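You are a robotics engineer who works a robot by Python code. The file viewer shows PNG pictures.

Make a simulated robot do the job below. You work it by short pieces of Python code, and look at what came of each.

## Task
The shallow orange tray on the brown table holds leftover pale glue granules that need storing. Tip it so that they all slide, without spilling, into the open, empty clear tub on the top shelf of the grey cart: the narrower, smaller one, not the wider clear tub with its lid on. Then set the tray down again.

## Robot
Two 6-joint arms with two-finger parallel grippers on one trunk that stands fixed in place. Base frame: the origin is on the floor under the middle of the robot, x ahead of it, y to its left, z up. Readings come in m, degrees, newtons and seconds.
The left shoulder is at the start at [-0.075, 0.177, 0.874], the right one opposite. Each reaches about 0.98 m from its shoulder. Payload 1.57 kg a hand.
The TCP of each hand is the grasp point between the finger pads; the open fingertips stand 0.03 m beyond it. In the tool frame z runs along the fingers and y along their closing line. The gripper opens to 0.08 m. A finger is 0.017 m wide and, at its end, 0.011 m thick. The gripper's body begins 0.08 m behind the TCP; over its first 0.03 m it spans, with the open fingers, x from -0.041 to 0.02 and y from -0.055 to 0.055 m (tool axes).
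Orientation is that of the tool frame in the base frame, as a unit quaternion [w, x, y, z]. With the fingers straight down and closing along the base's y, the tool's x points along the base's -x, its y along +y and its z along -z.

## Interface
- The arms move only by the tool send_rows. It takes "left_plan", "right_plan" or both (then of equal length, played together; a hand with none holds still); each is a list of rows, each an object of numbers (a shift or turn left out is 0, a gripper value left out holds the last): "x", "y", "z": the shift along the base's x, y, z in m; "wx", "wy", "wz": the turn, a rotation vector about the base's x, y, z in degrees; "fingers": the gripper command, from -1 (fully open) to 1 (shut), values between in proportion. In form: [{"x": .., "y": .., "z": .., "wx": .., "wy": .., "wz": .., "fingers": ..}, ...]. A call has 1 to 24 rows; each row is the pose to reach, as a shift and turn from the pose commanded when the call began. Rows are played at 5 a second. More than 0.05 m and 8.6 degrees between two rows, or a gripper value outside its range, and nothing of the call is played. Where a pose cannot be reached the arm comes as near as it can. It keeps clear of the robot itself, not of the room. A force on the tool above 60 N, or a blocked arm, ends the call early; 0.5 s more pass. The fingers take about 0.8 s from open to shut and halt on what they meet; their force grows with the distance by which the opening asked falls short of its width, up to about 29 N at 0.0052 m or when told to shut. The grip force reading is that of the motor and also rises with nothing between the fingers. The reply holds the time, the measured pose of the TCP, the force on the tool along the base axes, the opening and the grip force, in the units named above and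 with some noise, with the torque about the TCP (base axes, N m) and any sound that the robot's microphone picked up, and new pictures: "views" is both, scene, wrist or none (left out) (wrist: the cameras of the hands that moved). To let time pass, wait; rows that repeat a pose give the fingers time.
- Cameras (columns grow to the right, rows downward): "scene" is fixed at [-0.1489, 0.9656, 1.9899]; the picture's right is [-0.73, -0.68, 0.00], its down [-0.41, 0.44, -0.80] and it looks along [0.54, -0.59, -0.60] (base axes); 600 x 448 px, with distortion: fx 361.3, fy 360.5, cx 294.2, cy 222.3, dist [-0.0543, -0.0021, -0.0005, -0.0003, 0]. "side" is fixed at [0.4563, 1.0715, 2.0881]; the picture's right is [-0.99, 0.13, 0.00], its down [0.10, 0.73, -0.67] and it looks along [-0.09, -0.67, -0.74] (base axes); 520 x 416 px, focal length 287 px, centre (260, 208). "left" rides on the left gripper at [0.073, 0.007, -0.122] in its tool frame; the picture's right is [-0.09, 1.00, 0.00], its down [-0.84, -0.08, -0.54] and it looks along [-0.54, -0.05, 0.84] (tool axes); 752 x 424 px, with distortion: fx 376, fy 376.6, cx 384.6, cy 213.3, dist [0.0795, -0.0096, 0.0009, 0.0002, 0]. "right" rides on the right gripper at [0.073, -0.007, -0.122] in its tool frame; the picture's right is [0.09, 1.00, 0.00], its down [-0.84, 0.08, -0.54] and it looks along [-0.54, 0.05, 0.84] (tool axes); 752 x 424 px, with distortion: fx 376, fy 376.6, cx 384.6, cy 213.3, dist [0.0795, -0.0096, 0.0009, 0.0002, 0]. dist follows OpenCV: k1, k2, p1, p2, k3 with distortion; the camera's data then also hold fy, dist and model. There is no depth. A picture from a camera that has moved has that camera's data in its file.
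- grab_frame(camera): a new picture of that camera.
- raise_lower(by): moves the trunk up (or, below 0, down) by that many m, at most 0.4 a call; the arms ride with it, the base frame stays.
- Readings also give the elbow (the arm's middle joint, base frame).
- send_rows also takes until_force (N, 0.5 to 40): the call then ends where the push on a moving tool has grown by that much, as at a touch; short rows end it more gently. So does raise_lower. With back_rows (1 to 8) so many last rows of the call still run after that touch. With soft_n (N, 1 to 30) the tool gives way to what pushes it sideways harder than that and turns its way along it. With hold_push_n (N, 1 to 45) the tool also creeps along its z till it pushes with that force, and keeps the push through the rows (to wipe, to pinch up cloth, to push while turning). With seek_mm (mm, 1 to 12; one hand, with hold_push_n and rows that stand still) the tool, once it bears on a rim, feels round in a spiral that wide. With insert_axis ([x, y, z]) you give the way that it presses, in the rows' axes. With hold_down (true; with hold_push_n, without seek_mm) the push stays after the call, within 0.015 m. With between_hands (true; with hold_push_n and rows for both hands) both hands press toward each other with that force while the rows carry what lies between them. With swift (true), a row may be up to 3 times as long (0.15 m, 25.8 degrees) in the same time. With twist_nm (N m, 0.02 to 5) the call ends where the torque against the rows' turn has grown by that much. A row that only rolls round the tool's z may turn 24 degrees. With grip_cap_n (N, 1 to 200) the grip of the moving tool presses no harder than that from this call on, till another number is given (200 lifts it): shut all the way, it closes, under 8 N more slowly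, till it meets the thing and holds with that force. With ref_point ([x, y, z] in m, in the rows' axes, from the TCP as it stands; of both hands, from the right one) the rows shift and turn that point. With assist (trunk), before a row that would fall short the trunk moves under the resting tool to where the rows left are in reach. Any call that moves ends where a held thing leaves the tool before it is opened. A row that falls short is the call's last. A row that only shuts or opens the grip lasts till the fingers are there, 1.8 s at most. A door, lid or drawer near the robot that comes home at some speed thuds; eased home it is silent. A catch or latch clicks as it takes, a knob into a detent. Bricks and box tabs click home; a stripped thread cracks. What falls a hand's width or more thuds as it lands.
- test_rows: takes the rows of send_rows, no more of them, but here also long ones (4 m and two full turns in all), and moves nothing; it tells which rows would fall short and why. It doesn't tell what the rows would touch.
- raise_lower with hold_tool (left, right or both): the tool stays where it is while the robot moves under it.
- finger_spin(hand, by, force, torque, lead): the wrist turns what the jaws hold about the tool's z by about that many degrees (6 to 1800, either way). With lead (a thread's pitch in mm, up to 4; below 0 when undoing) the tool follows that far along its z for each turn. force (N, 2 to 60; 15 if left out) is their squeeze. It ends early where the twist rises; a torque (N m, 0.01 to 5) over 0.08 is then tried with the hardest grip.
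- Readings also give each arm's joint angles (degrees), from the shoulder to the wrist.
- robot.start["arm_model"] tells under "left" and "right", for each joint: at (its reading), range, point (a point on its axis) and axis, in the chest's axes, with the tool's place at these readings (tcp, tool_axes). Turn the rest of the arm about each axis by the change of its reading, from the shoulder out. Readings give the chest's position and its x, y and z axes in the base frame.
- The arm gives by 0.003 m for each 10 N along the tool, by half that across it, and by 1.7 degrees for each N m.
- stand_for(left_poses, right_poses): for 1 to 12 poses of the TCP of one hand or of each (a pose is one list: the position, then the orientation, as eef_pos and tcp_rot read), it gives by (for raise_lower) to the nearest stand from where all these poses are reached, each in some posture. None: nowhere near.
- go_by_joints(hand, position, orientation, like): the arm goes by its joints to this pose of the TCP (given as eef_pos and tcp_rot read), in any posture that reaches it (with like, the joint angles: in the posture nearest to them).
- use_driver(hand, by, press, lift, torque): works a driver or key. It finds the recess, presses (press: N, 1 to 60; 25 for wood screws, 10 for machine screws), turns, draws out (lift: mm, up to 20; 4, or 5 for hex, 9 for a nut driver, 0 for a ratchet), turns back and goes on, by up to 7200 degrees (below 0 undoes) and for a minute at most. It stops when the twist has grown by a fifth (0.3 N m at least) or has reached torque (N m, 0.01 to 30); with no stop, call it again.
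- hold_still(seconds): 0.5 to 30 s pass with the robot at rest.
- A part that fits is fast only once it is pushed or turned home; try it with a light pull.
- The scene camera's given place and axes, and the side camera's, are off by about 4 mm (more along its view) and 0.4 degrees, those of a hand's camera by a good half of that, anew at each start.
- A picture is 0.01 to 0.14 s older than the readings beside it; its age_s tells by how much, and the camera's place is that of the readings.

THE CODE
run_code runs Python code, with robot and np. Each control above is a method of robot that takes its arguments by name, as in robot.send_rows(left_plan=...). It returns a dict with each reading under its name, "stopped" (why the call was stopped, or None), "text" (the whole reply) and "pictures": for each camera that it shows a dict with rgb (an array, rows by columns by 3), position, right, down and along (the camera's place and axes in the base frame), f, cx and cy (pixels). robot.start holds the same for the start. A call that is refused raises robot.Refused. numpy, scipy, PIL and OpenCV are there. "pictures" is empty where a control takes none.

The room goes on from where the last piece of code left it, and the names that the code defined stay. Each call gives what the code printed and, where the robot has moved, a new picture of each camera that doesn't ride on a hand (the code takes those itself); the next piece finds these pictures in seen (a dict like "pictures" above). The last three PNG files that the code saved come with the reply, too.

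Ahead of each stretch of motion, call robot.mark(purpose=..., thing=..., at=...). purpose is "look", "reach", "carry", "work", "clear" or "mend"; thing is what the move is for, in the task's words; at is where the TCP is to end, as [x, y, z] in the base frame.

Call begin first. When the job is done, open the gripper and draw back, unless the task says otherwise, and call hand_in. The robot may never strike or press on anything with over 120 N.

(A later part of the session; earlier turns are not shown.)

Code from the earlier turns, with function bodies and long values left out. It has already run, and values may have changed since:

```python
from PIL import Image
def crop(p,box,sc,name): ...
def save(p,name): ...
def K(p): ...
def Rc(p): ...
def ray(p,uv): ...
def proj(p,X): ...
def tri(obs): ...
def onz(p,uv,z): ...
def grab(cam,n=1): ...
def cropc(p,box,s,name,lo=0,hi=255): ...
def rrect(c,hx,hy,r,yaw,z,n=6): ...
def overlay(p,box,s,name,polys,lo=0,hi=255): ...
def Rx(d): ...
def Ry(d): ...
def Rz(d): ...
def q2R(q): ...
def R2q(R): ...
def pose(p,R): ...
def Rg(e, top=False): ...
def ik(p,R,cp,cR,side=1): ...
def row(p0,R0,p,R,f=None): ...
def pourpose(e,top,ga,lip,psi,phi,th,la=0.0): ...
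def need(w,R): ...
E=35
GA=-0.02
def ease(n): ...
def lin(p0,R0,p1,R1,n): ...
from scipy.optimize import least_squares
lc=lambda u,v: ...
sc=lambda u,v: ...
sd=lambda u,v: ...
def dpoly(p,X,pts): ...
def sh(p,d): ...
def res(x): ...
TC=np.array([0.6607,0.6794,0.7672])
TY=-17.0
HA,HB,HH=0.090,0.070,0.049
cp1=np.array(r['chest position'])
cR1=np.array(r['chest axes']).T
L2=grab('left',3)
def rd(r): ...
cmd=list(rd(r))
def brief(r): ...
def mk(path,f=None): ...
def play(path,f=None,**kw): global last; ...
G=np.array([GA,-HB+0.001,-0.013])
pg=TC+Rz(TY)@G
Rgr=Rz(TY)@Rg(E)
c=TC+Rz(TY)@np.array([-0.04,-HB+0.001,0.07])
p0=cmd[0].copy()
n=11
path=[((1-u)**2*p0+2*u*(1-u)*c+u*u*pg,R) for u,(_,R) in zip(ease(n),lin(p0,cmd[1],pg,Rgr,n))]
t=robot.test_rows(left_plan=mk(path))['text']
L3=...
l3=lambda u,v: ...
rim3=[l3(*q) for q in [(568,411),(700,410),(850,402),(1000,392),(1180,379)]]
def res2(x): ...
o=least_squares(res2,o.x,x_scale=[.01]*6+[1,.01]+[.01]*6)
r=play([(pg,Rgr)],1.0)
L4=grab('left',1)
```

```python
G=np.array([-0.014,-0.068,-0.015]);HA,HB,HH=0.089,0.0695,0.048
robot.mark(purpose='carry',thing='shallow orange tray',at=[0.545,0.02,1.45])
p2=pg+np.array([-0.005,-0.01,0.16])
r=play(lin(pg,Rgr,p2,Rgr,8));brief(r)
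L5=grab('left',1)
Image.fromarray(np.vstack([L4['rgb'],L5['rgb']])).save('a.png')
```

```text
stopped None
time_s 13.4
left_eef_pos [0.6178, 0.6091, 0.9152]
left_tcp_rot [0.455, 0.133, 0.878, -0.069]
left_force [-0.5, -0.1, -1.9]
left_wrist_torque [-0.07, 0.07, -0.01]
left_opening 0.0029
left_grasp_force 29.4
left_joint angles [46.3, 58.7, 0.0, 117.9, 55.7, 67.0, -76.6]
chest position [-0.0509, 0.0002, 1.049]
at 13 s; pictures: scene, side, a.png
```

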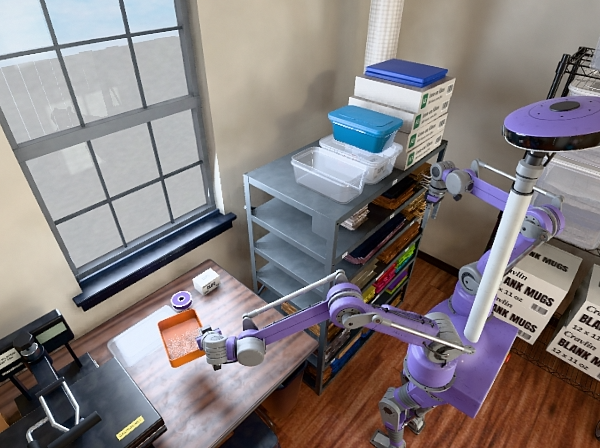

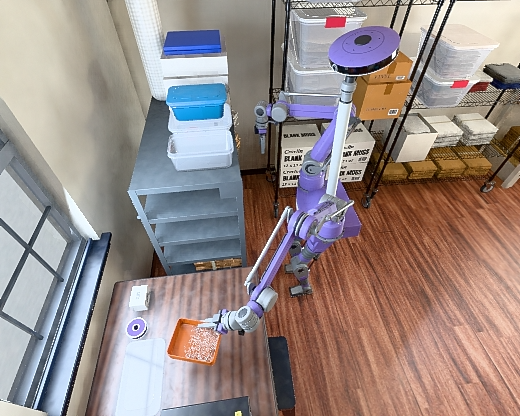

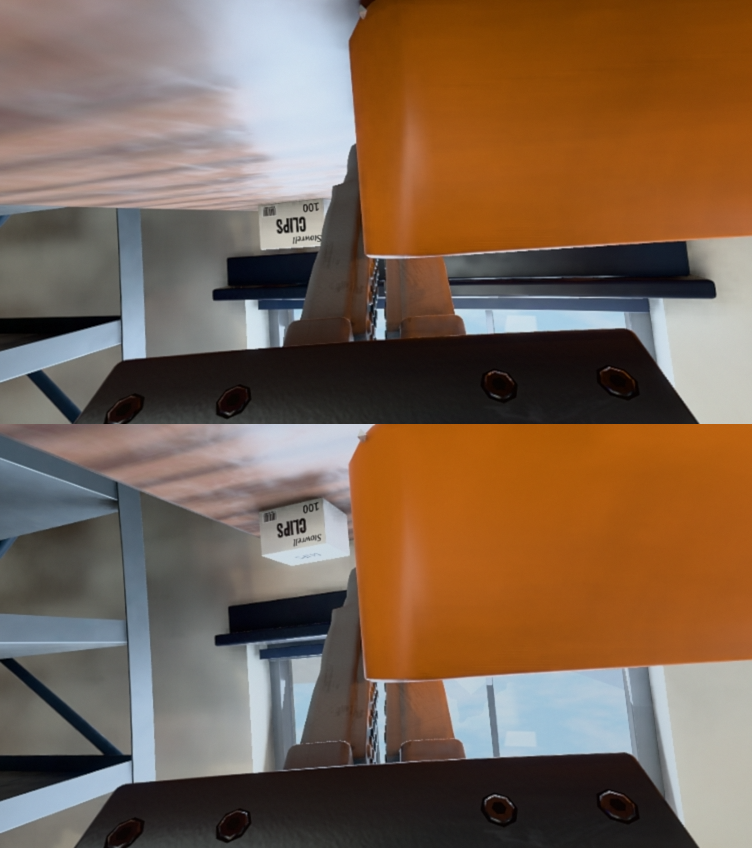

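```python
S2=grab('scene',3);D2=grab('side',3);pose2=rd(r)
def trap(n,acc=0.2):
    t=np.linspace(0,1,1001);v=np.minimum(1,np.minimum(t,1-t)/acc);v=np.sin(v*np.pi/2);u=np.cumsum(v);u=(u-u[0])/(u[-1]-u[0])
    return np.interp(np.arange(1,n+1)/n,t,u)
def bez(C,us):
    from math import comb
    C=np.array(C);m=len(C)-1;t=np.linspace(0,1,400)[:,None]
    X=sum(comb(m,i)*t**i*(1-t)**(m-i)*C[i] for i in range(m+1))
    L=np.r_[0,np.cumsum(np.linalg.norm(np.diff(X,axis=0),axis=1))]
    return np.array([[np.interp(u*L[-1],L,X[:,k]) for k in range(3)] for u in us]),L[-1]
p3=np.array([0.55,0.04,1.445]);us=trap(24,0.22)
X,Ln=bez([cmd[0],[0.60,0.56,1.25],[0.56,0.36,1.46],p3],us)
path=[(x,Rz(TY+(-5-TY)*u)@Rg(E)) for x,u in zip(X,us)]
print(Ln,np.linalg.norm(np.diff(np.vstack([cmd[0],X]),axis=0),axis=1).max())
for p,R in path[1::2]: print(p.round(3),ik(p,R,cp1,cR1).round(0))
t=robot.test_rows(left_plan=mk(path))['text'];print(t)
if 'every row' in t:
    robot.mark(purpose='carry',thing='shallow orange tray',at=[float(x) for x in p3])
    r=play(path);brief(r);pose3=rd(r)
    L6=grab('left',3);S3=grab('scene',4);D3=grab('side',4)
    Image.fromarray(L6['rgb'][::-1,::-1]).resize((1203,678),Image.LANCZOS).save('a.png')
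```

```text
0.8685425529717153 0.04307034359397686
[0.615 0.605 0.939] [ 46.  56. 117.  56.  66. -76. 569.]
[0.611 0.592 1.004] [ 46.  48. 111.  55.  65. -75. 560.]
[0.605 0.567 1.085] [ 45.  38. 104.  55.  64. -74. 555.]
[0.598 0.534 1.164] [ 43.  29.  95.  54.  61. -72. 556.]
[0.59  0.489 1.237] [ 40.  21.  85.  53.  58. -69. 561.]
[0.582 0.435 1.303] [ 36.  15.  75.  51.  54. -65. 570.]
[0.574 0.369 1.358] [ 30.   9.  66.  47.  49. -59. 580.]
[0.566 0.295 1.4  ] [ 21.   5.  58.  39.  42. -48. 590.]
[0.559 0.214 1.429] [  9.   3.  52.  25.  35. -31. 600.]
[0.554 0.13  1.443] [ -4.   3.  49.   3.  31.  -4. 607.]
[0.551 0.065 1.446] [-15.   5.  48. -16.  32.  18. 613.]
[0.55  0.04  1.445] [-19.   6.  48. -22.  34.  26. 615.]
every row is in reach
stopped None
time_s 18.7
left_eef_pos [0.5518, 0.0407, 1.4476]
left_tcp_rot [0.463, 0.042, 0.885, -0.019]
left_force [-0.5, -0.1, -1.2]
left_wrist_torque [-0.11, 0.01, -0.02]
left_opening 0.0029
left_grasp_force 29.3
left_joint angles [-18.8, 6.4, 0.0, 47.8, -21.9, 33.3, 24.9]
chest position [-0.051, 0.0001, 1.049]
at 19 s; pictures: scene, side, a.png
```

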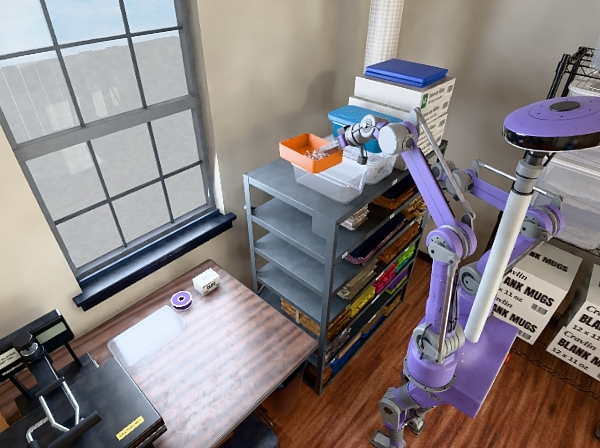

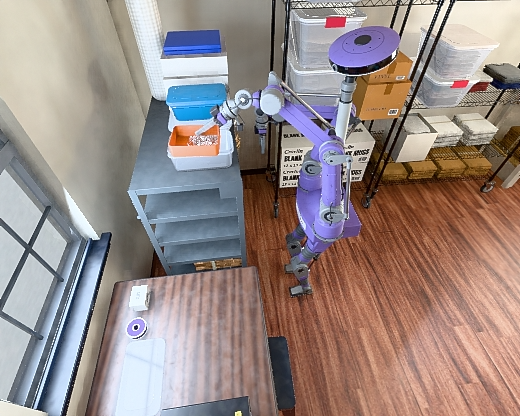

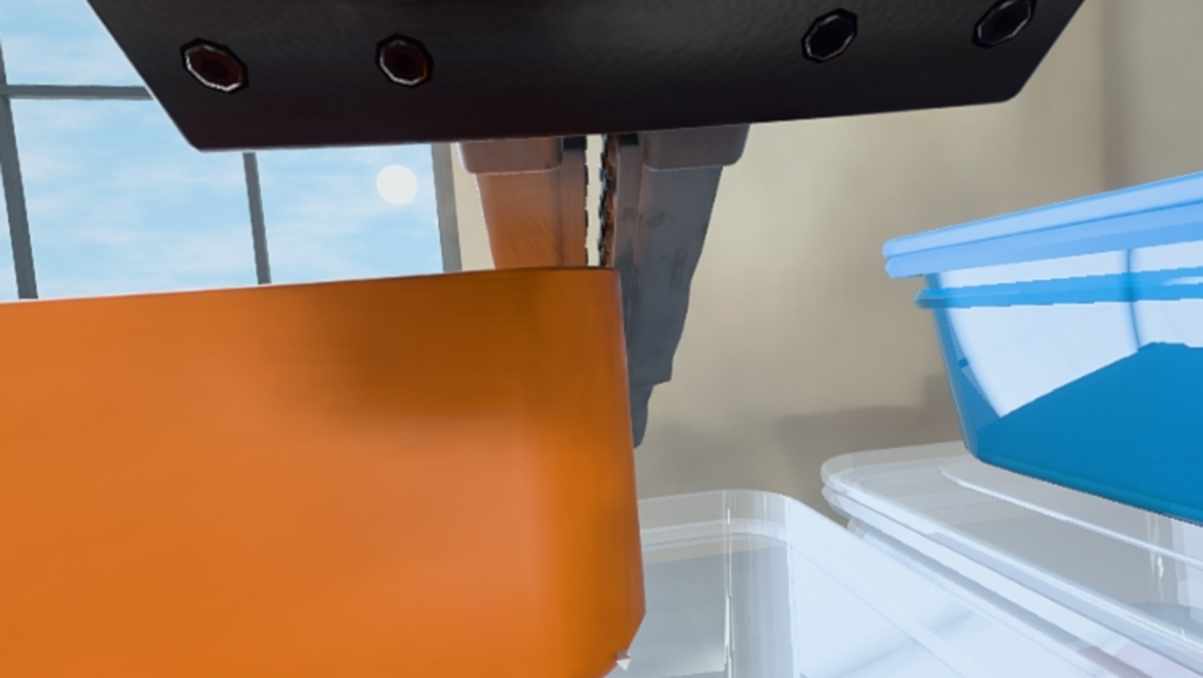

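```python
def traypose(p,R):
    RT=R@Rg(E).T;return p-RT@G,RT
def traypolys(p,R):
    c,RT=traypose(p,R)
    return [(rrect((0,0),HA,HB,0.013,0,0)@RT.T+c,'lime'),(rrect((0,0),HA,HB,0.013,0,-HH)@RT.T+c,'green')]
def dens(X,n=10): return np.vstack([np.linspace(a,b,n) for a,b in zip(X[:-1],X[1:])])
def vis(p,X):
    X=dens(X);c=(X-p['position'])@Rc(p).T
    ok=(c[:,2]>0.02)&(np.abs(c[:,0])<1.15*c[:,2])&(np.abs(c[:,1])<0.7*c[:,2])
    segs=[];cur=[]
    for x,k in zip(X,ok):
        if k: cur.append(x)
        elif cur: segs.append(np.array(cur));cur=[]
    if cur: segs.append(np.array(cur))
    return [q for q in segs if len(q)>1]
mod=[(rrect((0.572,-0.012),0.14,0.077,0.03,0,1.36),'red'),(rrect((0.572,-0.212),0.135,0.085,0.025,0,1.485),'magenta')]
im=overlay(L6,(0,0,752,424),1.6,None,[(q,c) for X,c in mod for q in vis(L6,X)]).rotate(180);im.save('a.png')
overlay(S3,(270,95,410,215),8,'b.png',mod+traypolys(*pose3))
overlay(D3,(150,75,260,185),9,'c.png',mod+traypolys(*pose3))
lr=lambda u,v:((1203.2-u)/1.6-.5,(678.4-v)/1.6-.5)
for nm,uv in [('tub far',(660,498)),('tub corner',(750,490)),('tub -y',(830,518)),('tub -y',(1000,620))]:
    print(nm,[onz(L6,lr(*uv),z) for z in (1.355,1.365)])
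```

```text
tub far [array([ 0.7247, -0.017 ,  1.355 ]), array([ 0.694 , -0.0094,  1.365 ])]
tub corner [array([ 0.7201, -0.0656,  1.355 ]), array([ 0.6898, -0.0532,  1.365 ])]
tub -y [array([ 0.6691, -0.0813,  1.355 ]), array([ 0.6439, -0.0673,  1.365 ])]
tub -y [array([ 0.5779, -0.0812,  1.355 ]), array([ 0.5616, -0.0673,  1.365 ])]
at 19 s; pictures: a.png, b.png, c.png
```

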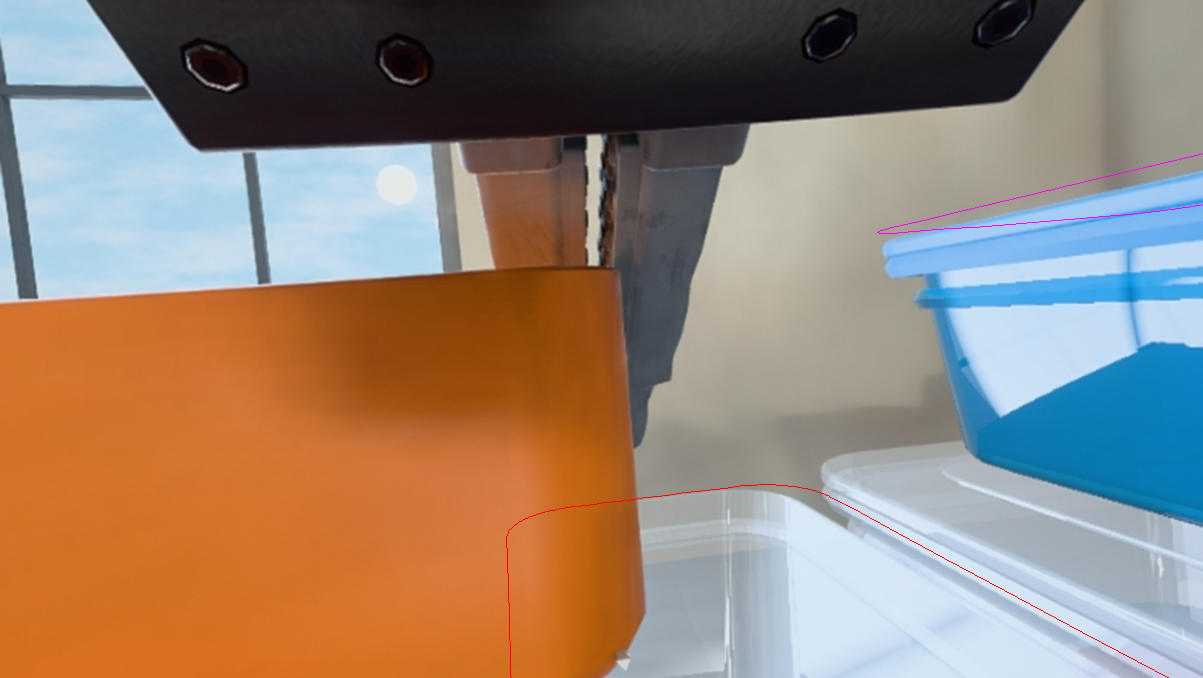

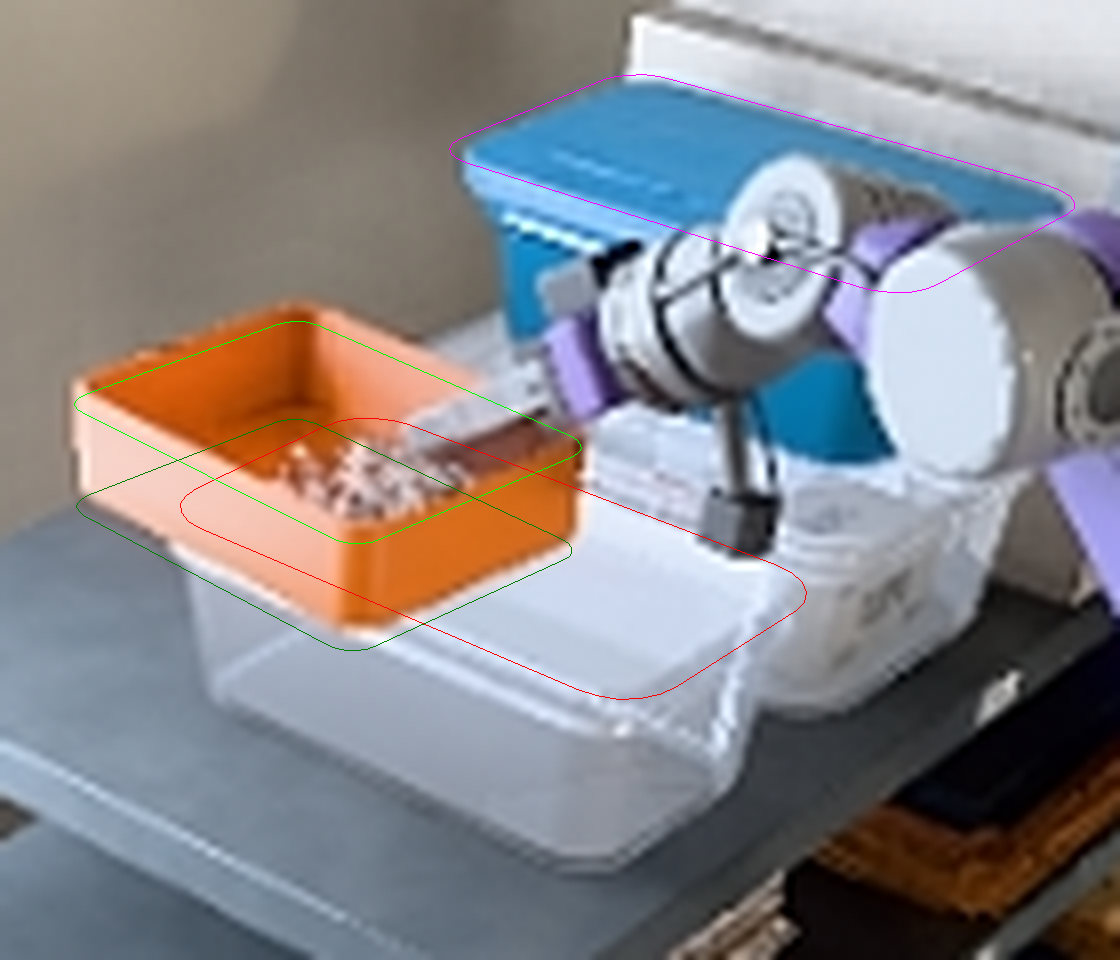

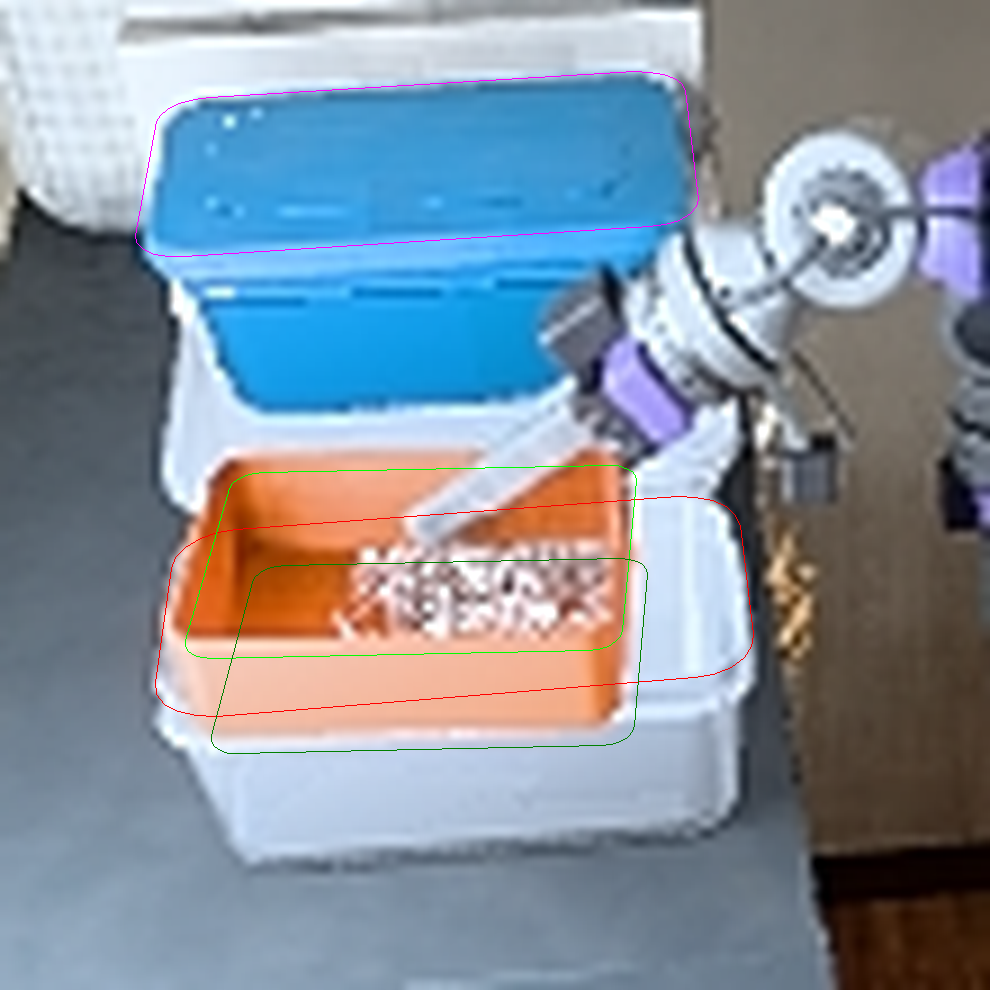

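```python
from scipy.interpolate import PchipInterpolator as PC
def lippose(lip,psi,th):
    RT=Rz(psi)@Rx(-th);c=np.array(lip)-RT@np.array([0,HB,0]);return c+RT@G,RT@Rg(E)
c0,RT0=traypose(*cmd);lip0=c0+RT0@np.array([0,HB,0]);print(lip0)
# s, theta, x,y,z, yaw
KF=np.array([[0,0,*lip0,-5],[.2,3,.573,.108,1.444,-4],[.36,13,.572,.066,1.431,-3],[.55,30,.572,.046,1.418,-2],[.72,45,.572,.035,1.407,-1],[.89,60,.572,.018,1.395,0],[1,70,.572,.006,1.387,0]])
F=PC(KF[:,0],KF[:,1:])
def fp(u): k=F(u);return lippose(k[1:4],k[4],k[0])
def boxd(X,lo,hi): return np.linalg.norm(np.maximum(0,np.maximum(np.array(lo)-X,X-np.array(hi))),axis=1).min()
def grid(lo,hi,n=5): return np.array(np.meshgrid(*[np.linspace(a,b,n) for a,b in zip(lo,hi)])).reshape(3,-1).T
handpts=np.vstack([grid((-.009,-.02,-.08),(.009,.02,0)),grid((-.009,-.013,0),(.009,.013,.03)),grid((-.041,-.055,-.11),(.02,.055,-.08)),grid((-.04,-.04,-.25),(.04,.04,-.11)),grid((.05,-.018,-.16),(.105,.032,-.105))])
rimpts=dens(rrect((0.567,-0.004),0.14,0.076,0.03,0,1.359),30)
def clear(p,R):
    X=np.vstack([dens(q) for q,_ in traypolys(p,R)]+[handpts@R.T+p])
    return np.array([boxd(X,(.43,-.3,1.37),(.71,-.123,1.483)),boxd(X,(.42,-.32,1.26),(.73,-.09,1.378)),np.linalg.norm(X[:,None]-rimpts[None],axis=2).min()]).round(3)
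us=trap(24,0.15);path=[fp(u) for u in us]
for u,(p,R) in list(zip(us,path))[1::2]: print(F(u)[[0,2,3]].round(3),ik(p,R,cp1,cR1).round(0),clear(p,R))
t=robot.test_rows(left_plan=mk(path))['text'];print(t)
if 'every row' in t and min(clear(*q).min() for q in path)>0.014:
    robot.mark(purpose='work',thing='tip the shallow orange tray over the open clear tub',at=[float(x) for x in path[-1][0]])
    r=play(path);brief(r);pose4=rd(r)
    def look():
        global LL,SS,DD
        LL=grab('left',1);SS=grab('scene',3);DD=grab('side',3)
        Image.fromarray(LL['rgb']).rotate(-90,expand=True).resize((636,1128),Image.LANCZOS).save('a.png')
        a=overlay(SS,(275,90,395,210),7,None,[]);b=overlay(DD,(150,75,255,180),8,None,[])
        Image.fromarray(np.hstack([np.array(a),np.array(b)])).save('b.png')
    look()
```

```text
[0.5759 0.1758 1.46  ]
[0.144 0.161 1.457] [-21.   6.  49. -25.  35.  29. 615.] [0.099 0.108 0.05 ]
[1.353 0.131 1.45 ] [-25.   8.  50. -30.  36.  36. 617.] [0.069 0.078 0.044]
[3.647 0.102 1.442] [-28.  10.  50. -32.  37.  42. 621.] [0.04  0.052 0.037]
[9.481 0.075 1.435] [-30.  13.  48. -31.  36.  48. 629.] [0.016 0.036 0.028]
[16.781  0.06   1.428] [-30.  14.  46. -27.  33.  50. 636.] [0.016 0.042 0.032]
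[25.439  0.05   1.421] [-29.  15.  44. -19.  29.  50. 639.] [0.02  0.05  0.044]
[33.905  0.043  1.415] [-27.  14.  43.  -9.  25.  48. 640.] [0.019 0.055 0.052]
[42.146  0.037  1.409] [-24.  13.  44.   3.  22.  42. 636.] [0.022 0.059 0.052]
[50.376  0.029  1.403] [-22.  11.  45.  18.  19.  35. 630.] [0.026 0.059 0.051]
[58.63   0.02   1.396] [-20.   8.  48.  35.  17.  25. 621.] [0.03  0.055 0.051]
[66.531  0.01   1.39 ] [-18.   6.  51.  55.  17.  12. 609.] [0.037 0.049 0.047]
[70.     0.006  1.387] [-17.   5.  52.  63.  17.   7. 603.] [0.04  0.045 0.042]
every row is in reach
at 19 s; pictures: scene, side
```

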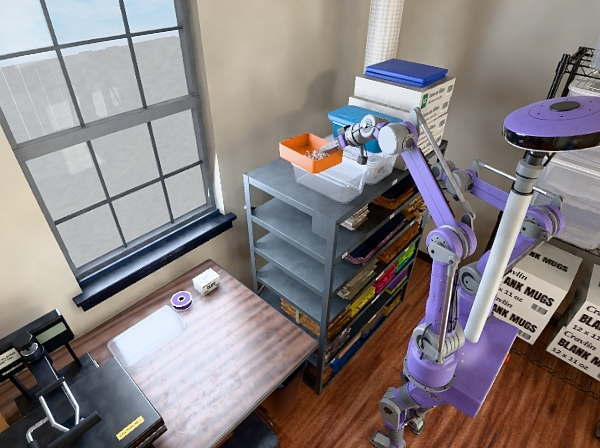

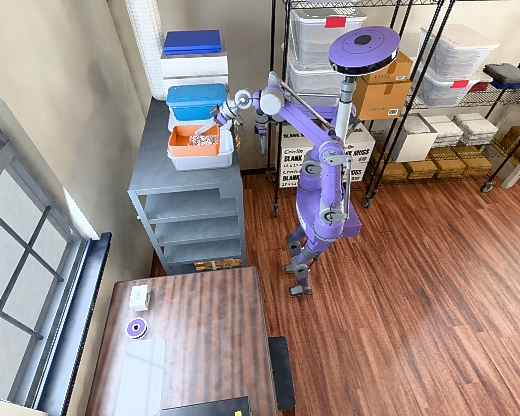

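```python
KF=np.array([[0,0,*lip0,-5],[.2,3,.573,.115,1.448,-5],[.36,13,.572,.075,1.437,-4],[.55,30,.572,.049,1.420,-2.5],[.72,45,.572,.036,1.407,-1.5],[.89,60,.572,.018,1.395,-1],[1,70,.572,.006,1.387,-1]])
F=PC(KF[:,0],KF[:,1:]);path=[fp(u) for u in us]
print(np.min([clear(*q) for q in path],0),max(ik(*q,cp1,cR1)[-1] for q in path))
def look():
    global LL,SS,DD
    LL=grab('left',1);SS=grab('scene',3);DD=grab('side',3)
    Image.fromarray(LL['rgb']).rotate(-90,expand=True).resize((636,1128),Image.LANCZOS).save('a.png')
    a=overlay(SS,(275,90,395,210),7,None,[]);b=overlay(DD,(150,75,255,180),8,None,[])
    Image.fromarray(np.hstack([np.array(a),np.array(b)])).save('b.png')
t=robot.test_rows(left_plan=mk(path))['text'];print(t)
if 'every row' in t and min(clear(*q).min() for q in path)>0.017:
    robot.mark(purpose='work',thing='shallow orange tray, tipped over the open clear tub',at=[float(x) for x in path[-1][0]])
    r=play(path);brief(r);pose4=rd(r)
    look()
```

```text
[0.021 0.044 0.031] 640.482716149056
every row is in reach
stopped None
time_s 23.7
left_eef_pos [0.5593, -0.0531, 1.5121]
left_tcp_rot [0.374, -0.258, 0.729, -0.511]
left_force [0.1, -0.1, -0.4]
left_wrist_torque [0.0, 0.02, -0.01]
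left_opening 0.003
left_grasp_force 28.6
left_joint angles [-16.7, 5.1, 0.0, 51.9, 64.7, 18.9, 4.9]
chest position [-0.051, 0.0001, 1.049]
at 24 s; pictures: scene, side, a.png, b.png
```

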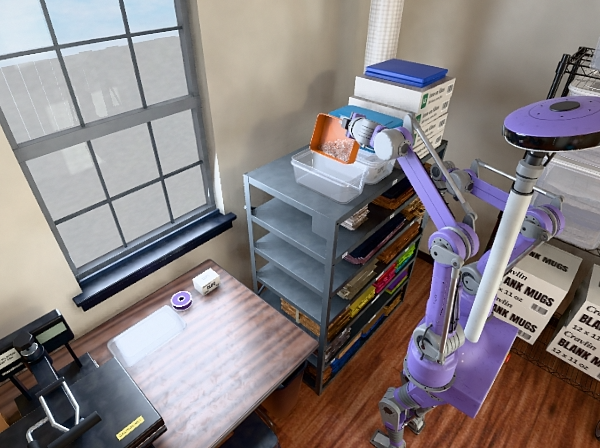

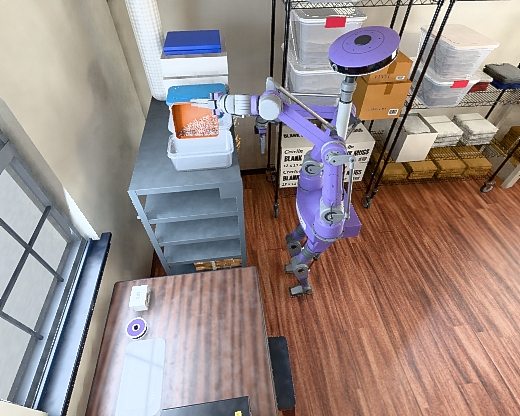

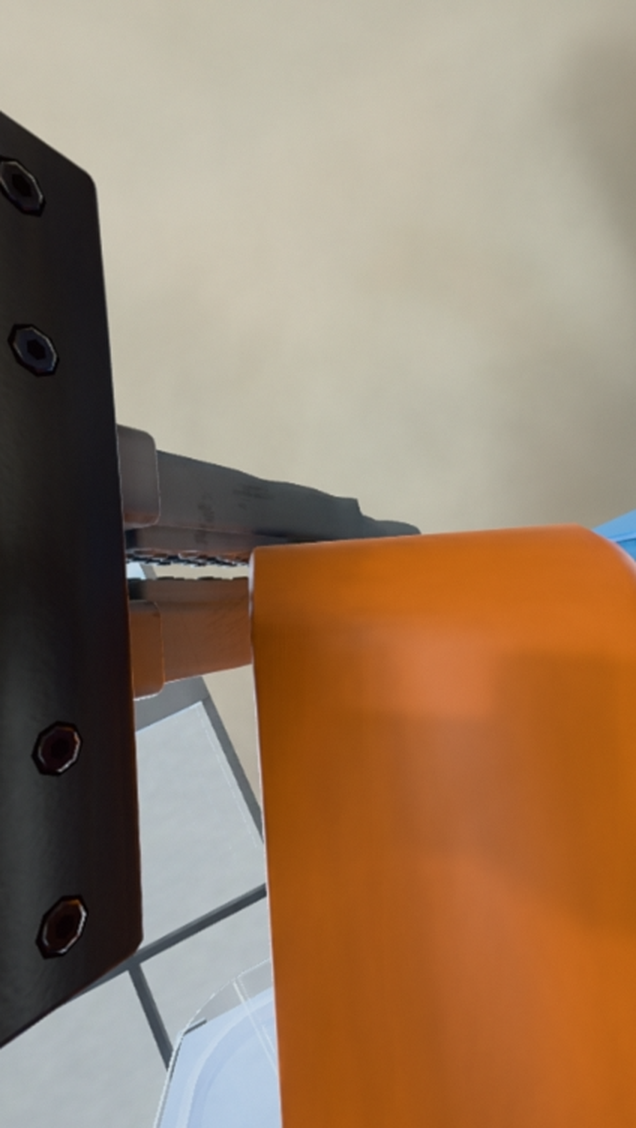

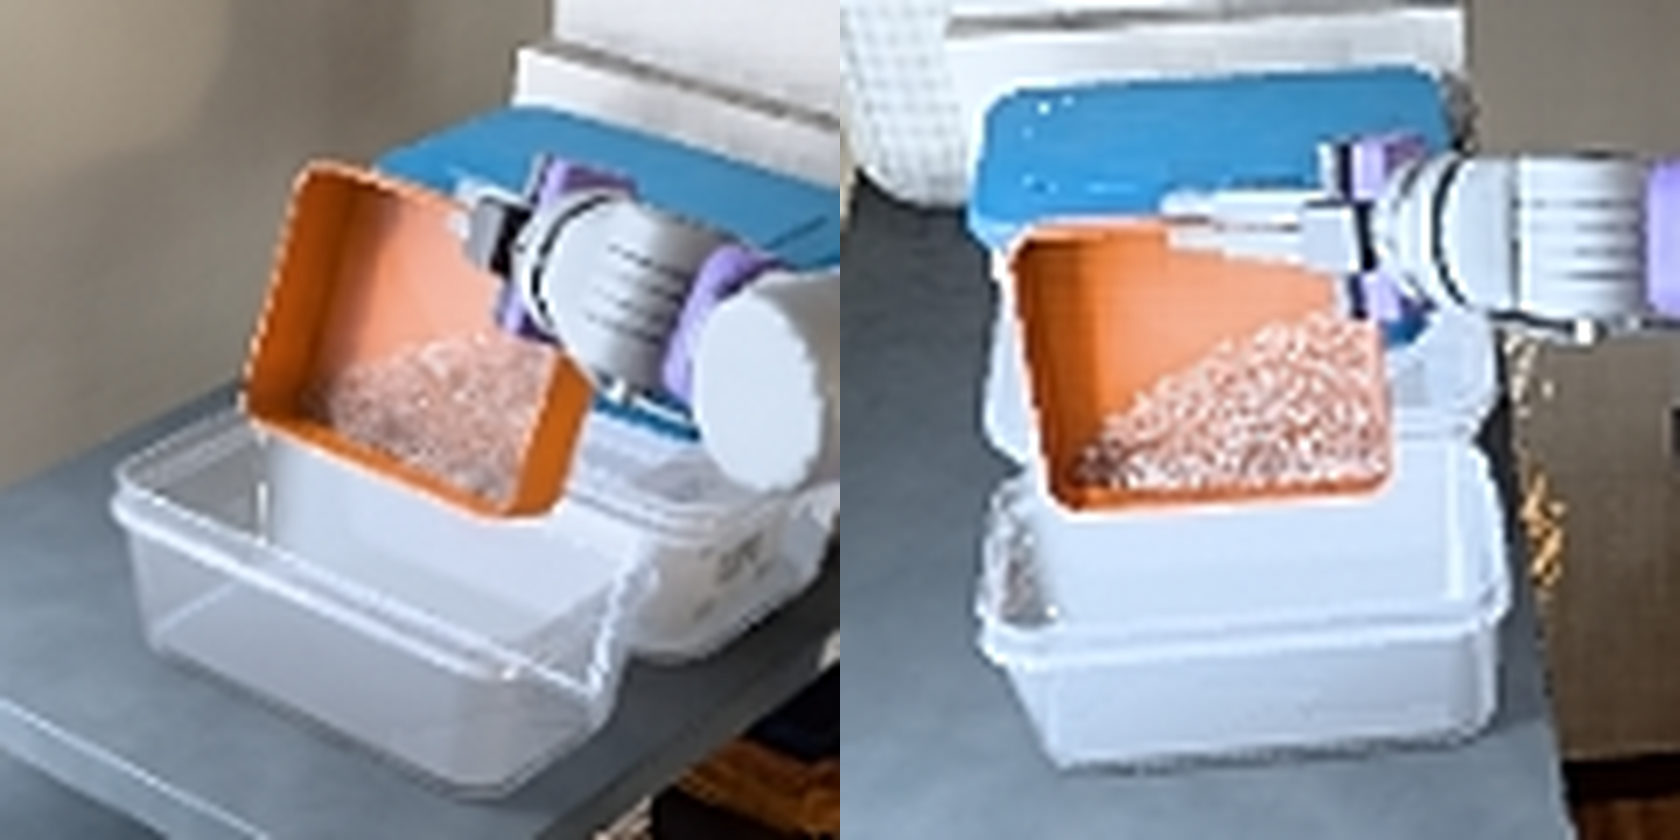

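```python
KF2=np.array([[70,.572,.006,1.387,-1],[90,.568,-.010,1.373,-1],[110,.567,-.017,1.368,-1],[135,.567,-.019,1.368,-1],[160,.567,-.019,1.375,-1]])
F2=PC(KF2[:,0],KF2[:,1:])
def fp2(th): k=F2(th);return lippose(k[:3],k[3],th)
ths=70+65*trap(24,0.12);path=[fp2(t) for t in ths]
print(np.min([clear(*q) for q in path],0),ik(*path[-1],cp1,cR1))
t=robot.test_rows(left_plan=mk(path))['text'];print(t)
if 'every row' in t and min(clear(*q).min() for q in path)>0.017:
    robot.mark(purpose='work',thing='glue granules, poured from the tray into the open clear tub',at=[float(x) for x in path[-1][0]])
    r=play(path);brief(r);pose5=rd(r)
    look()
```

```text
[0.04  0.027 0.025] [ -2.4628  -7.2881  85.0705 140.1764  37.0512  -6.5506 457.3833]
every row is in reach
stopped None
time_s 30.6
left_eef_pos [0.5553, 0.0686, 1.4784]
left_tcp_rot [-0.174, 0.424, -0.345, 0.819]
left_force [-0.6, -0.3, -1.2]
left_wrist_torque [0.04, 0.01, -0.03]
left_opening 0.0026
left_grasp_force 29.0
left_joint angles [-2.5, -7.4, 0.0, 84.5, 140.2, 36.8, -7.1]
chest position [-0.051, 0.0001, 1.049]
at 31 s; pictures: scene, side, a.png, b.png
```

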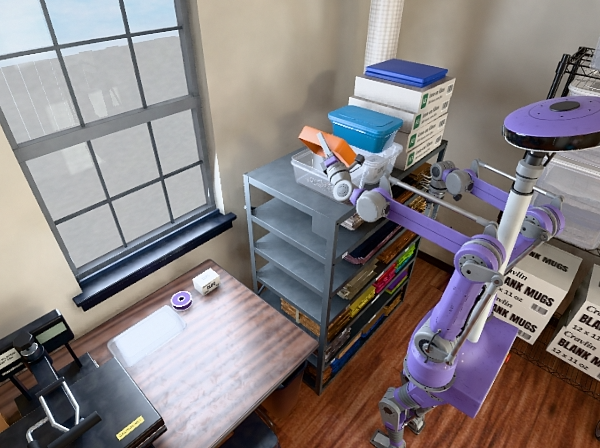

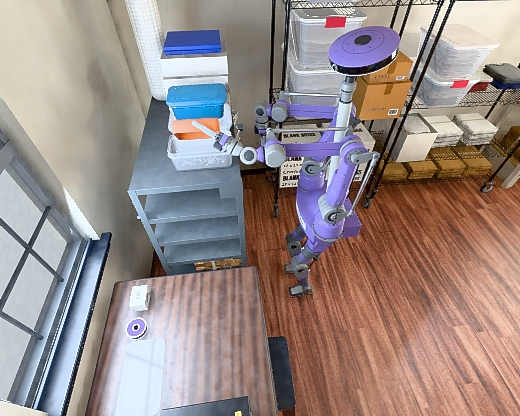

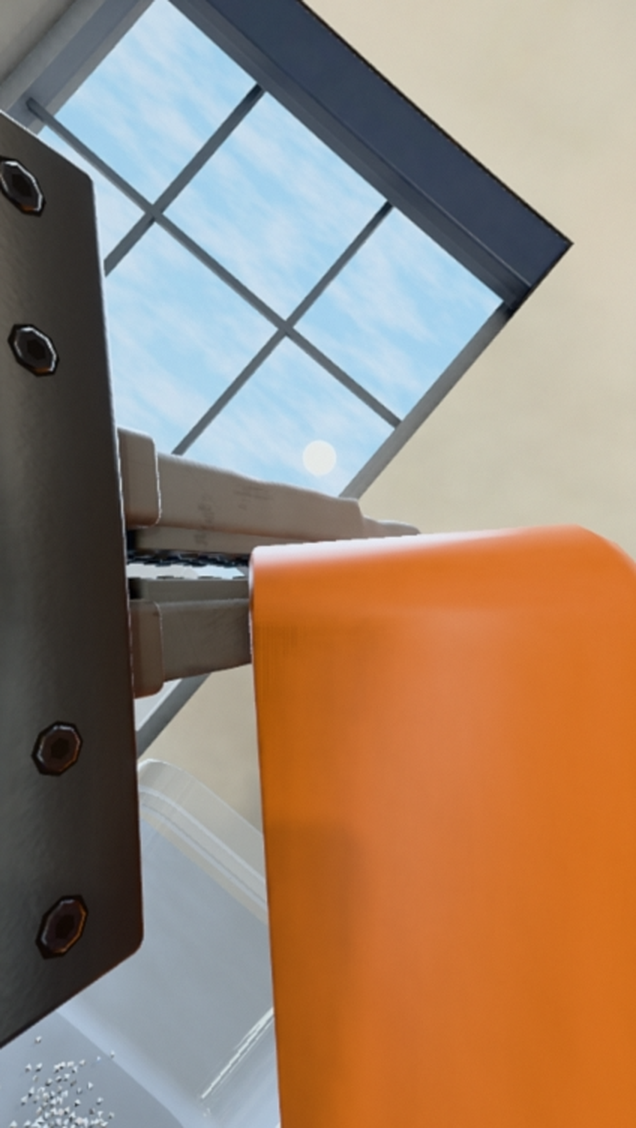

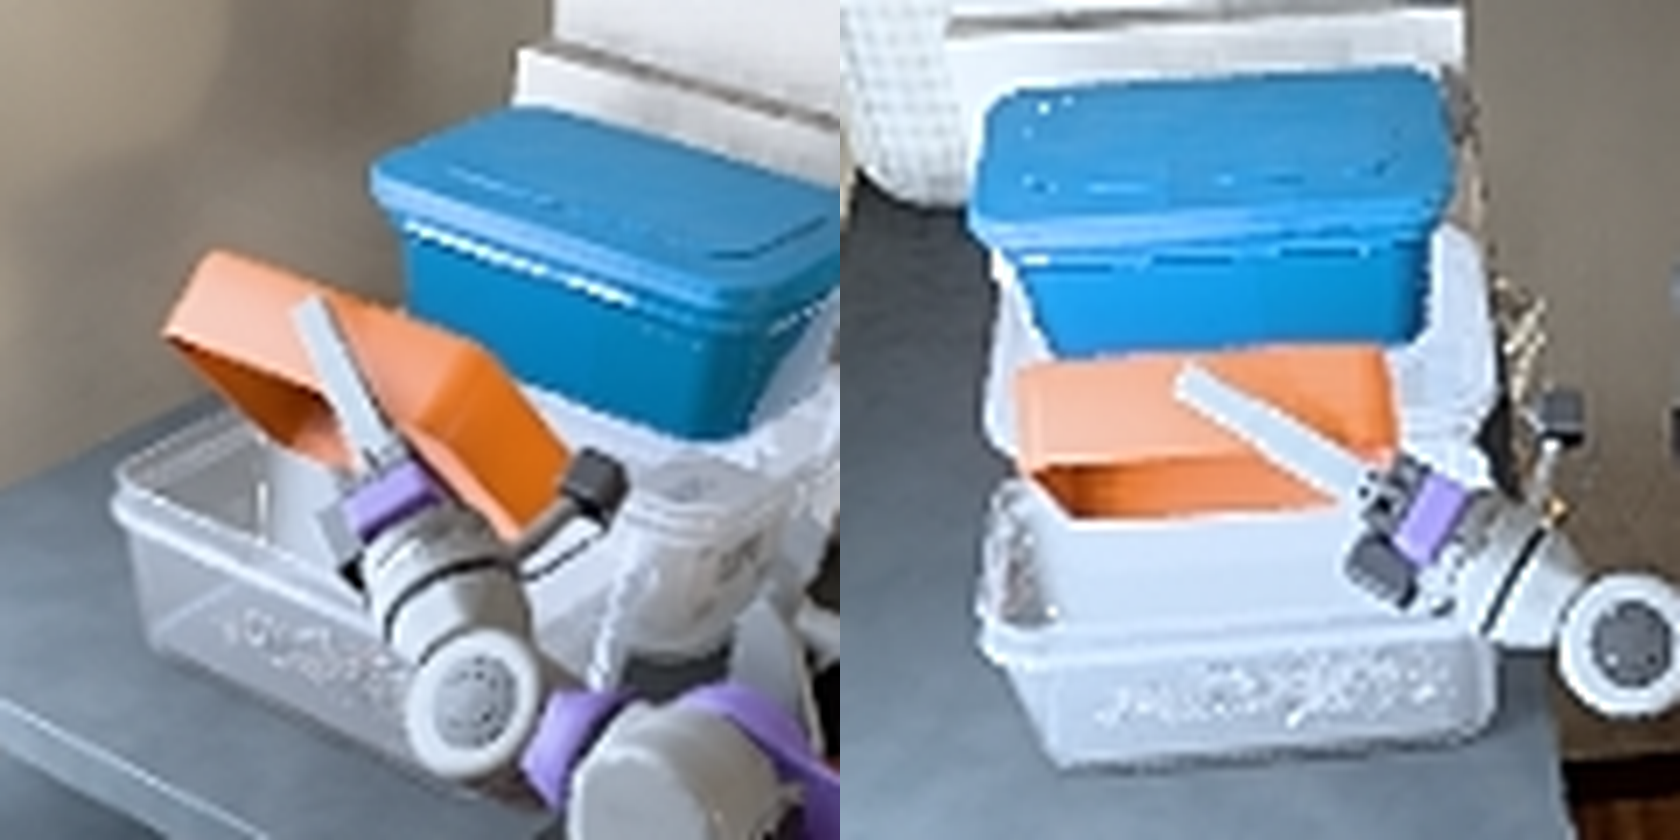

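```python
us=ease(11);a0=np.array([.567,-.019,1.368]);a1=np.array([.569,.03,1.41])
path=[lippose(a0+(a1-a0)*u,-1-2*u,135-55*u) for u in us]
print(np.min([clear(*q) for q in path],0),ik(*path[-1],cp1,cR1))
t=robot.test_rows(left_plan=mk(path))['text'];print(t)
if 'every row' in t and min(clear(*q).min() for q in path)>0.017:
    robot.mark(purpose='carry',thing='shallow orange tray',at=[float(x) for x in pg])
    r=play(path);brief(r)
    look()
```

```text
[0.069 0.043 0.029] [ -7.9333   3.8453  50.1184  85.0233  29.5696  -6.3968 607.0055]
every row is in reach
stopped None
time_s 33.2
left_eef_pos [0.5554, -0.0083, 1.5443]
left_tcp_rot [0.34, -0.278, 0.687, -0.58]
left_force [-0.1, -0.9, -1.0]
left_wrist_torque [0.02, -0.01, 0.0]
left_opening 0.0026
left_grasp_force 29.3
left_joint angles [-7.9, 4.3, 0.0, 49.7, 85.3, 29.6, -6.8]
chest position [-0.051, 0.0001, 1.049]
at 33 s; pictures: scene, side, a.png, b.png
```

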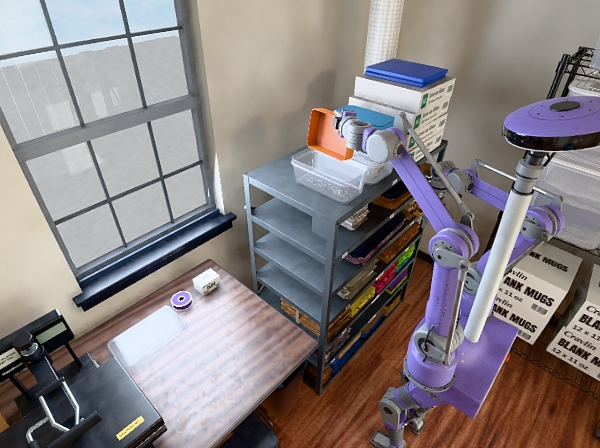

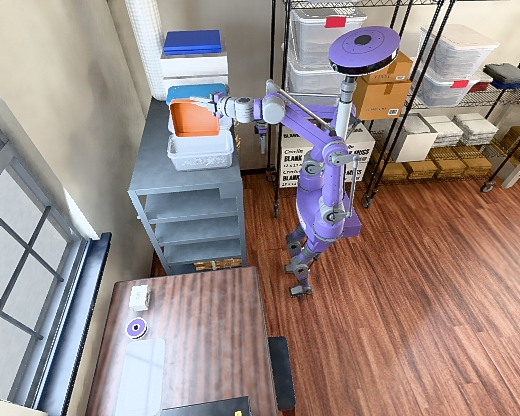

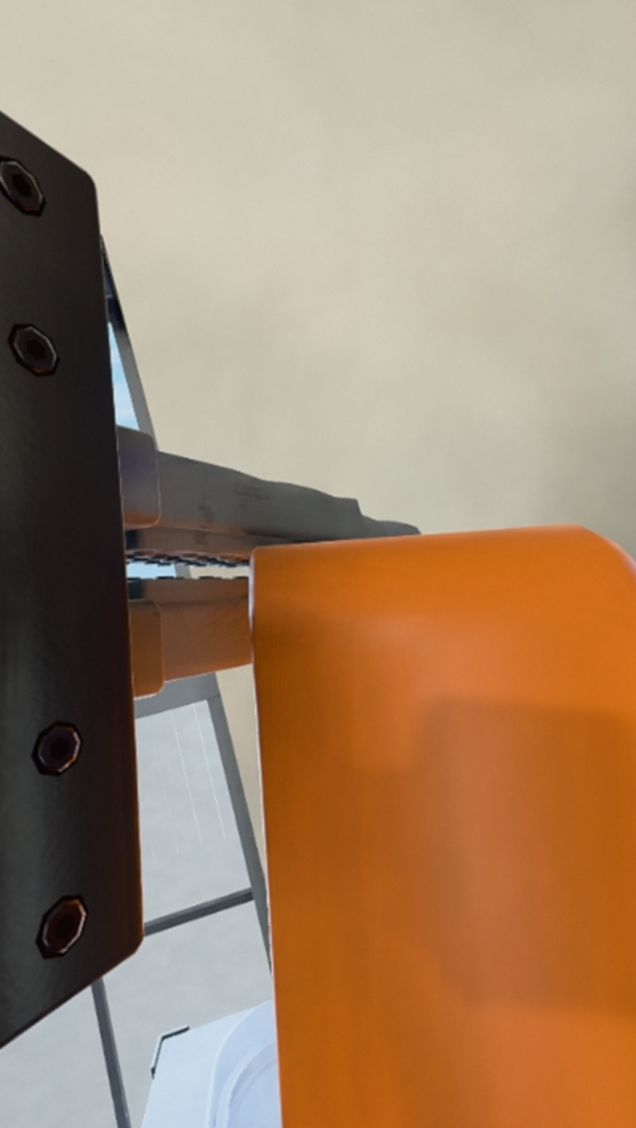

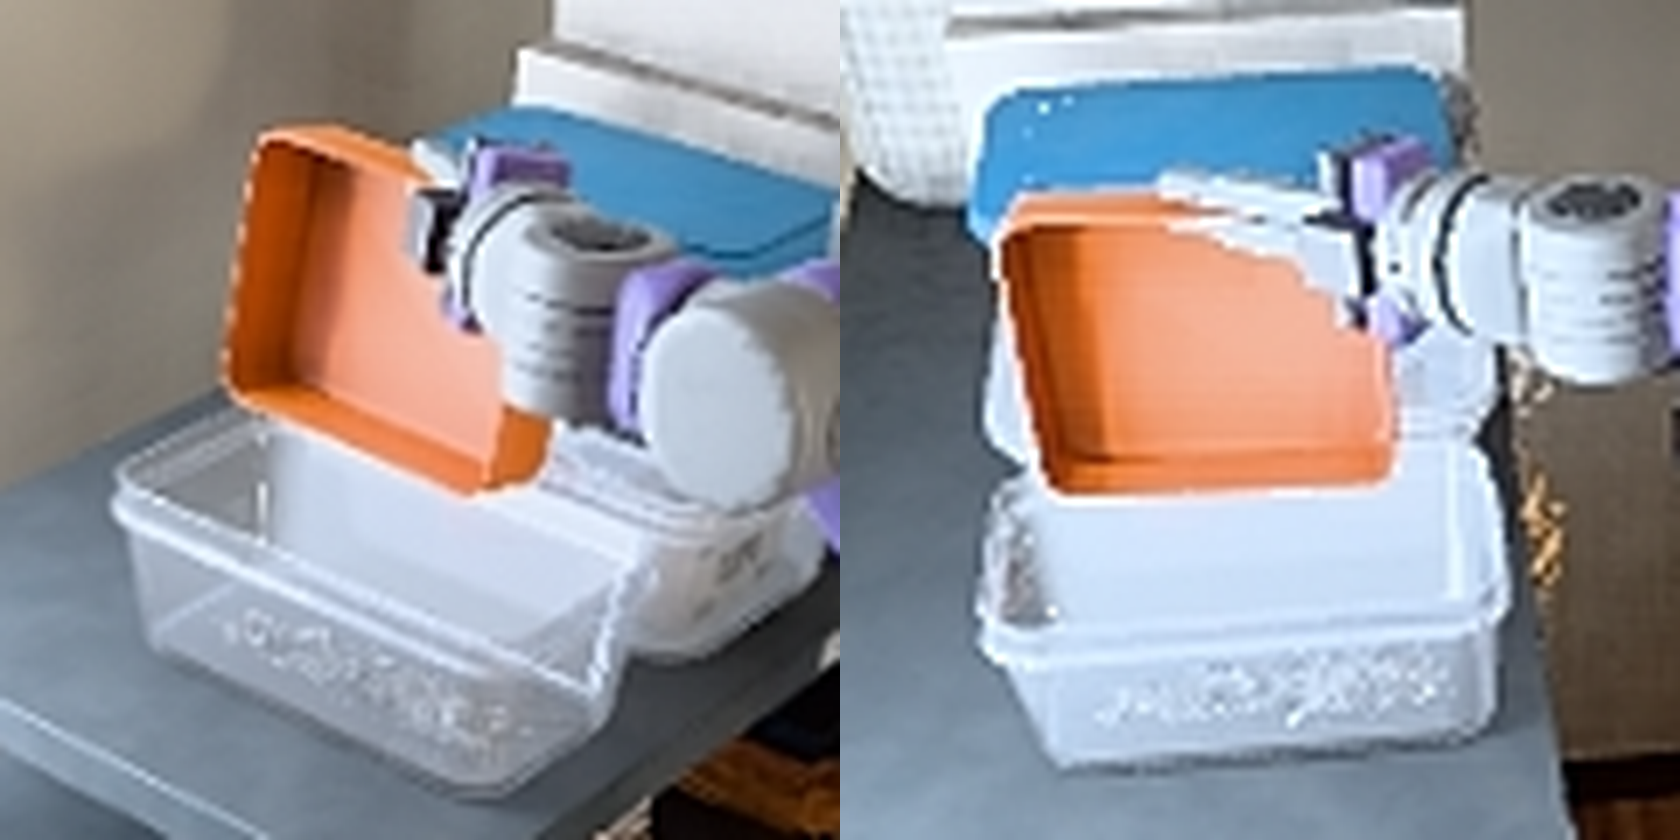

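```python
pe=pg+np.array([0,0,0.065]);us=trap(24,0.15)
X,Ln=bez([cmd[0],[0.56,0.36,1.49],[0.612,0.60,1.25],pe],us)
sm=lambda t:(lambda t:t*t*(3-2*t))(np.clip(t,0,1))
path=[(x,Rz(-3+(TY+3)*sm(u/0.9))@Rx(-80*(1-sm((i+1)/17)))@Rg(E)) for i,(x,u) in enumerate(zip(X,us))]
print(Ln,np.linalg.norm(np.diff(np.vstack([cmd[0],X]),axis=0),axis=1).max())
def cartd(p,R):
    Y=np.vstack([dens(q) for q,_ in traypolys(p,R)]+[handpts@R.T+p]);return boxd(Y,(.40,-.8,0),(.89,.17,1.265))
print(np.min([clear(*q) for q in path],0),min(cartd(*q) for q in path))
for p,R in path[1::2]: print(p.round(3),ik(p,R,cp1,cR1).round(0))
t=robot.test_rows(left_plan=mk(path))['text'];print(t)
if 'every row' in t and min(clear(*q).min() for q in path)>0.02 and min(cartd(*q) for q in path)>0.04:
    robot.mark(purpose='carry',thing='shallow orange tray',at=[float(x) for x in pg])
    r=play(path);brief(r)
    L7=grab('left',1);Image.fromarray(np.vstack([L4['rgb'],L7['rgb']])).save('a.png')
```

```text
1.0553037600849366 0.049345231244252885
[0.096 0.084 0.028] 0.0996671012432424
[0.554 0.032 1.536] [ -2.   3.  50.  83.  36.  -7. 606.]
[0.557 0.122 1.515] [ 12.   5.  51.  78.  49. -12. 608.]
[0.563 0.215 1.481] [ 23.  10.  52.  73.  59. -21. 615.]
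[0.571 0.302 1.435] [ 31.  15.  56.  67.  65. -33. 619.]
[0.579 0.381 1.377] [ 36.  20.  62.  61.  66. -45. 615.]
[0.588 0.45  1.307] [ 40.  23.  72.  57.  65. -57. 600.]
[0.597 0.507 1.227] [ 42.  27.  84.  55.  64. -67. 581.]
[0.605 0.552 1.14 ] [ 44.  34.  96.  55.  64. -73. 567.]
[0.612 0.584 1.047] [ 46.  44. 106.  56.  66. -75. 565.]
[0.617 0.606 0.951] [ 46.  55. 115.  56.  67. -76. 572.]
[0.62  0.617 0.859] [ 46.  66. 122.  56.  67. -76. 584.]
[0.621 0.619 0.819] [ 46.  71. 124.  56.  67. -76. 591.]
every row is in reach
stopped None
time_s 38.3
left_eef_pos [0.6231, 0.6182, 0.8202]
left_tcp_rot [0.457, 0.133, 0.877, -0.071]
left_force [-0.3, 0.5, -0.6]
left_wrist_torque [-0.05, 0.02, -0.02]
left_opening 0.0026
left_grasp_force 29.1
left_joint angles [46.0, 71.1, 0.0, 124.0, 55.9, 66.7, -76.4]
chest position [-0.051, 0.0001, 1.0491]
at 38 s; pictures: scene, side, a.png
```

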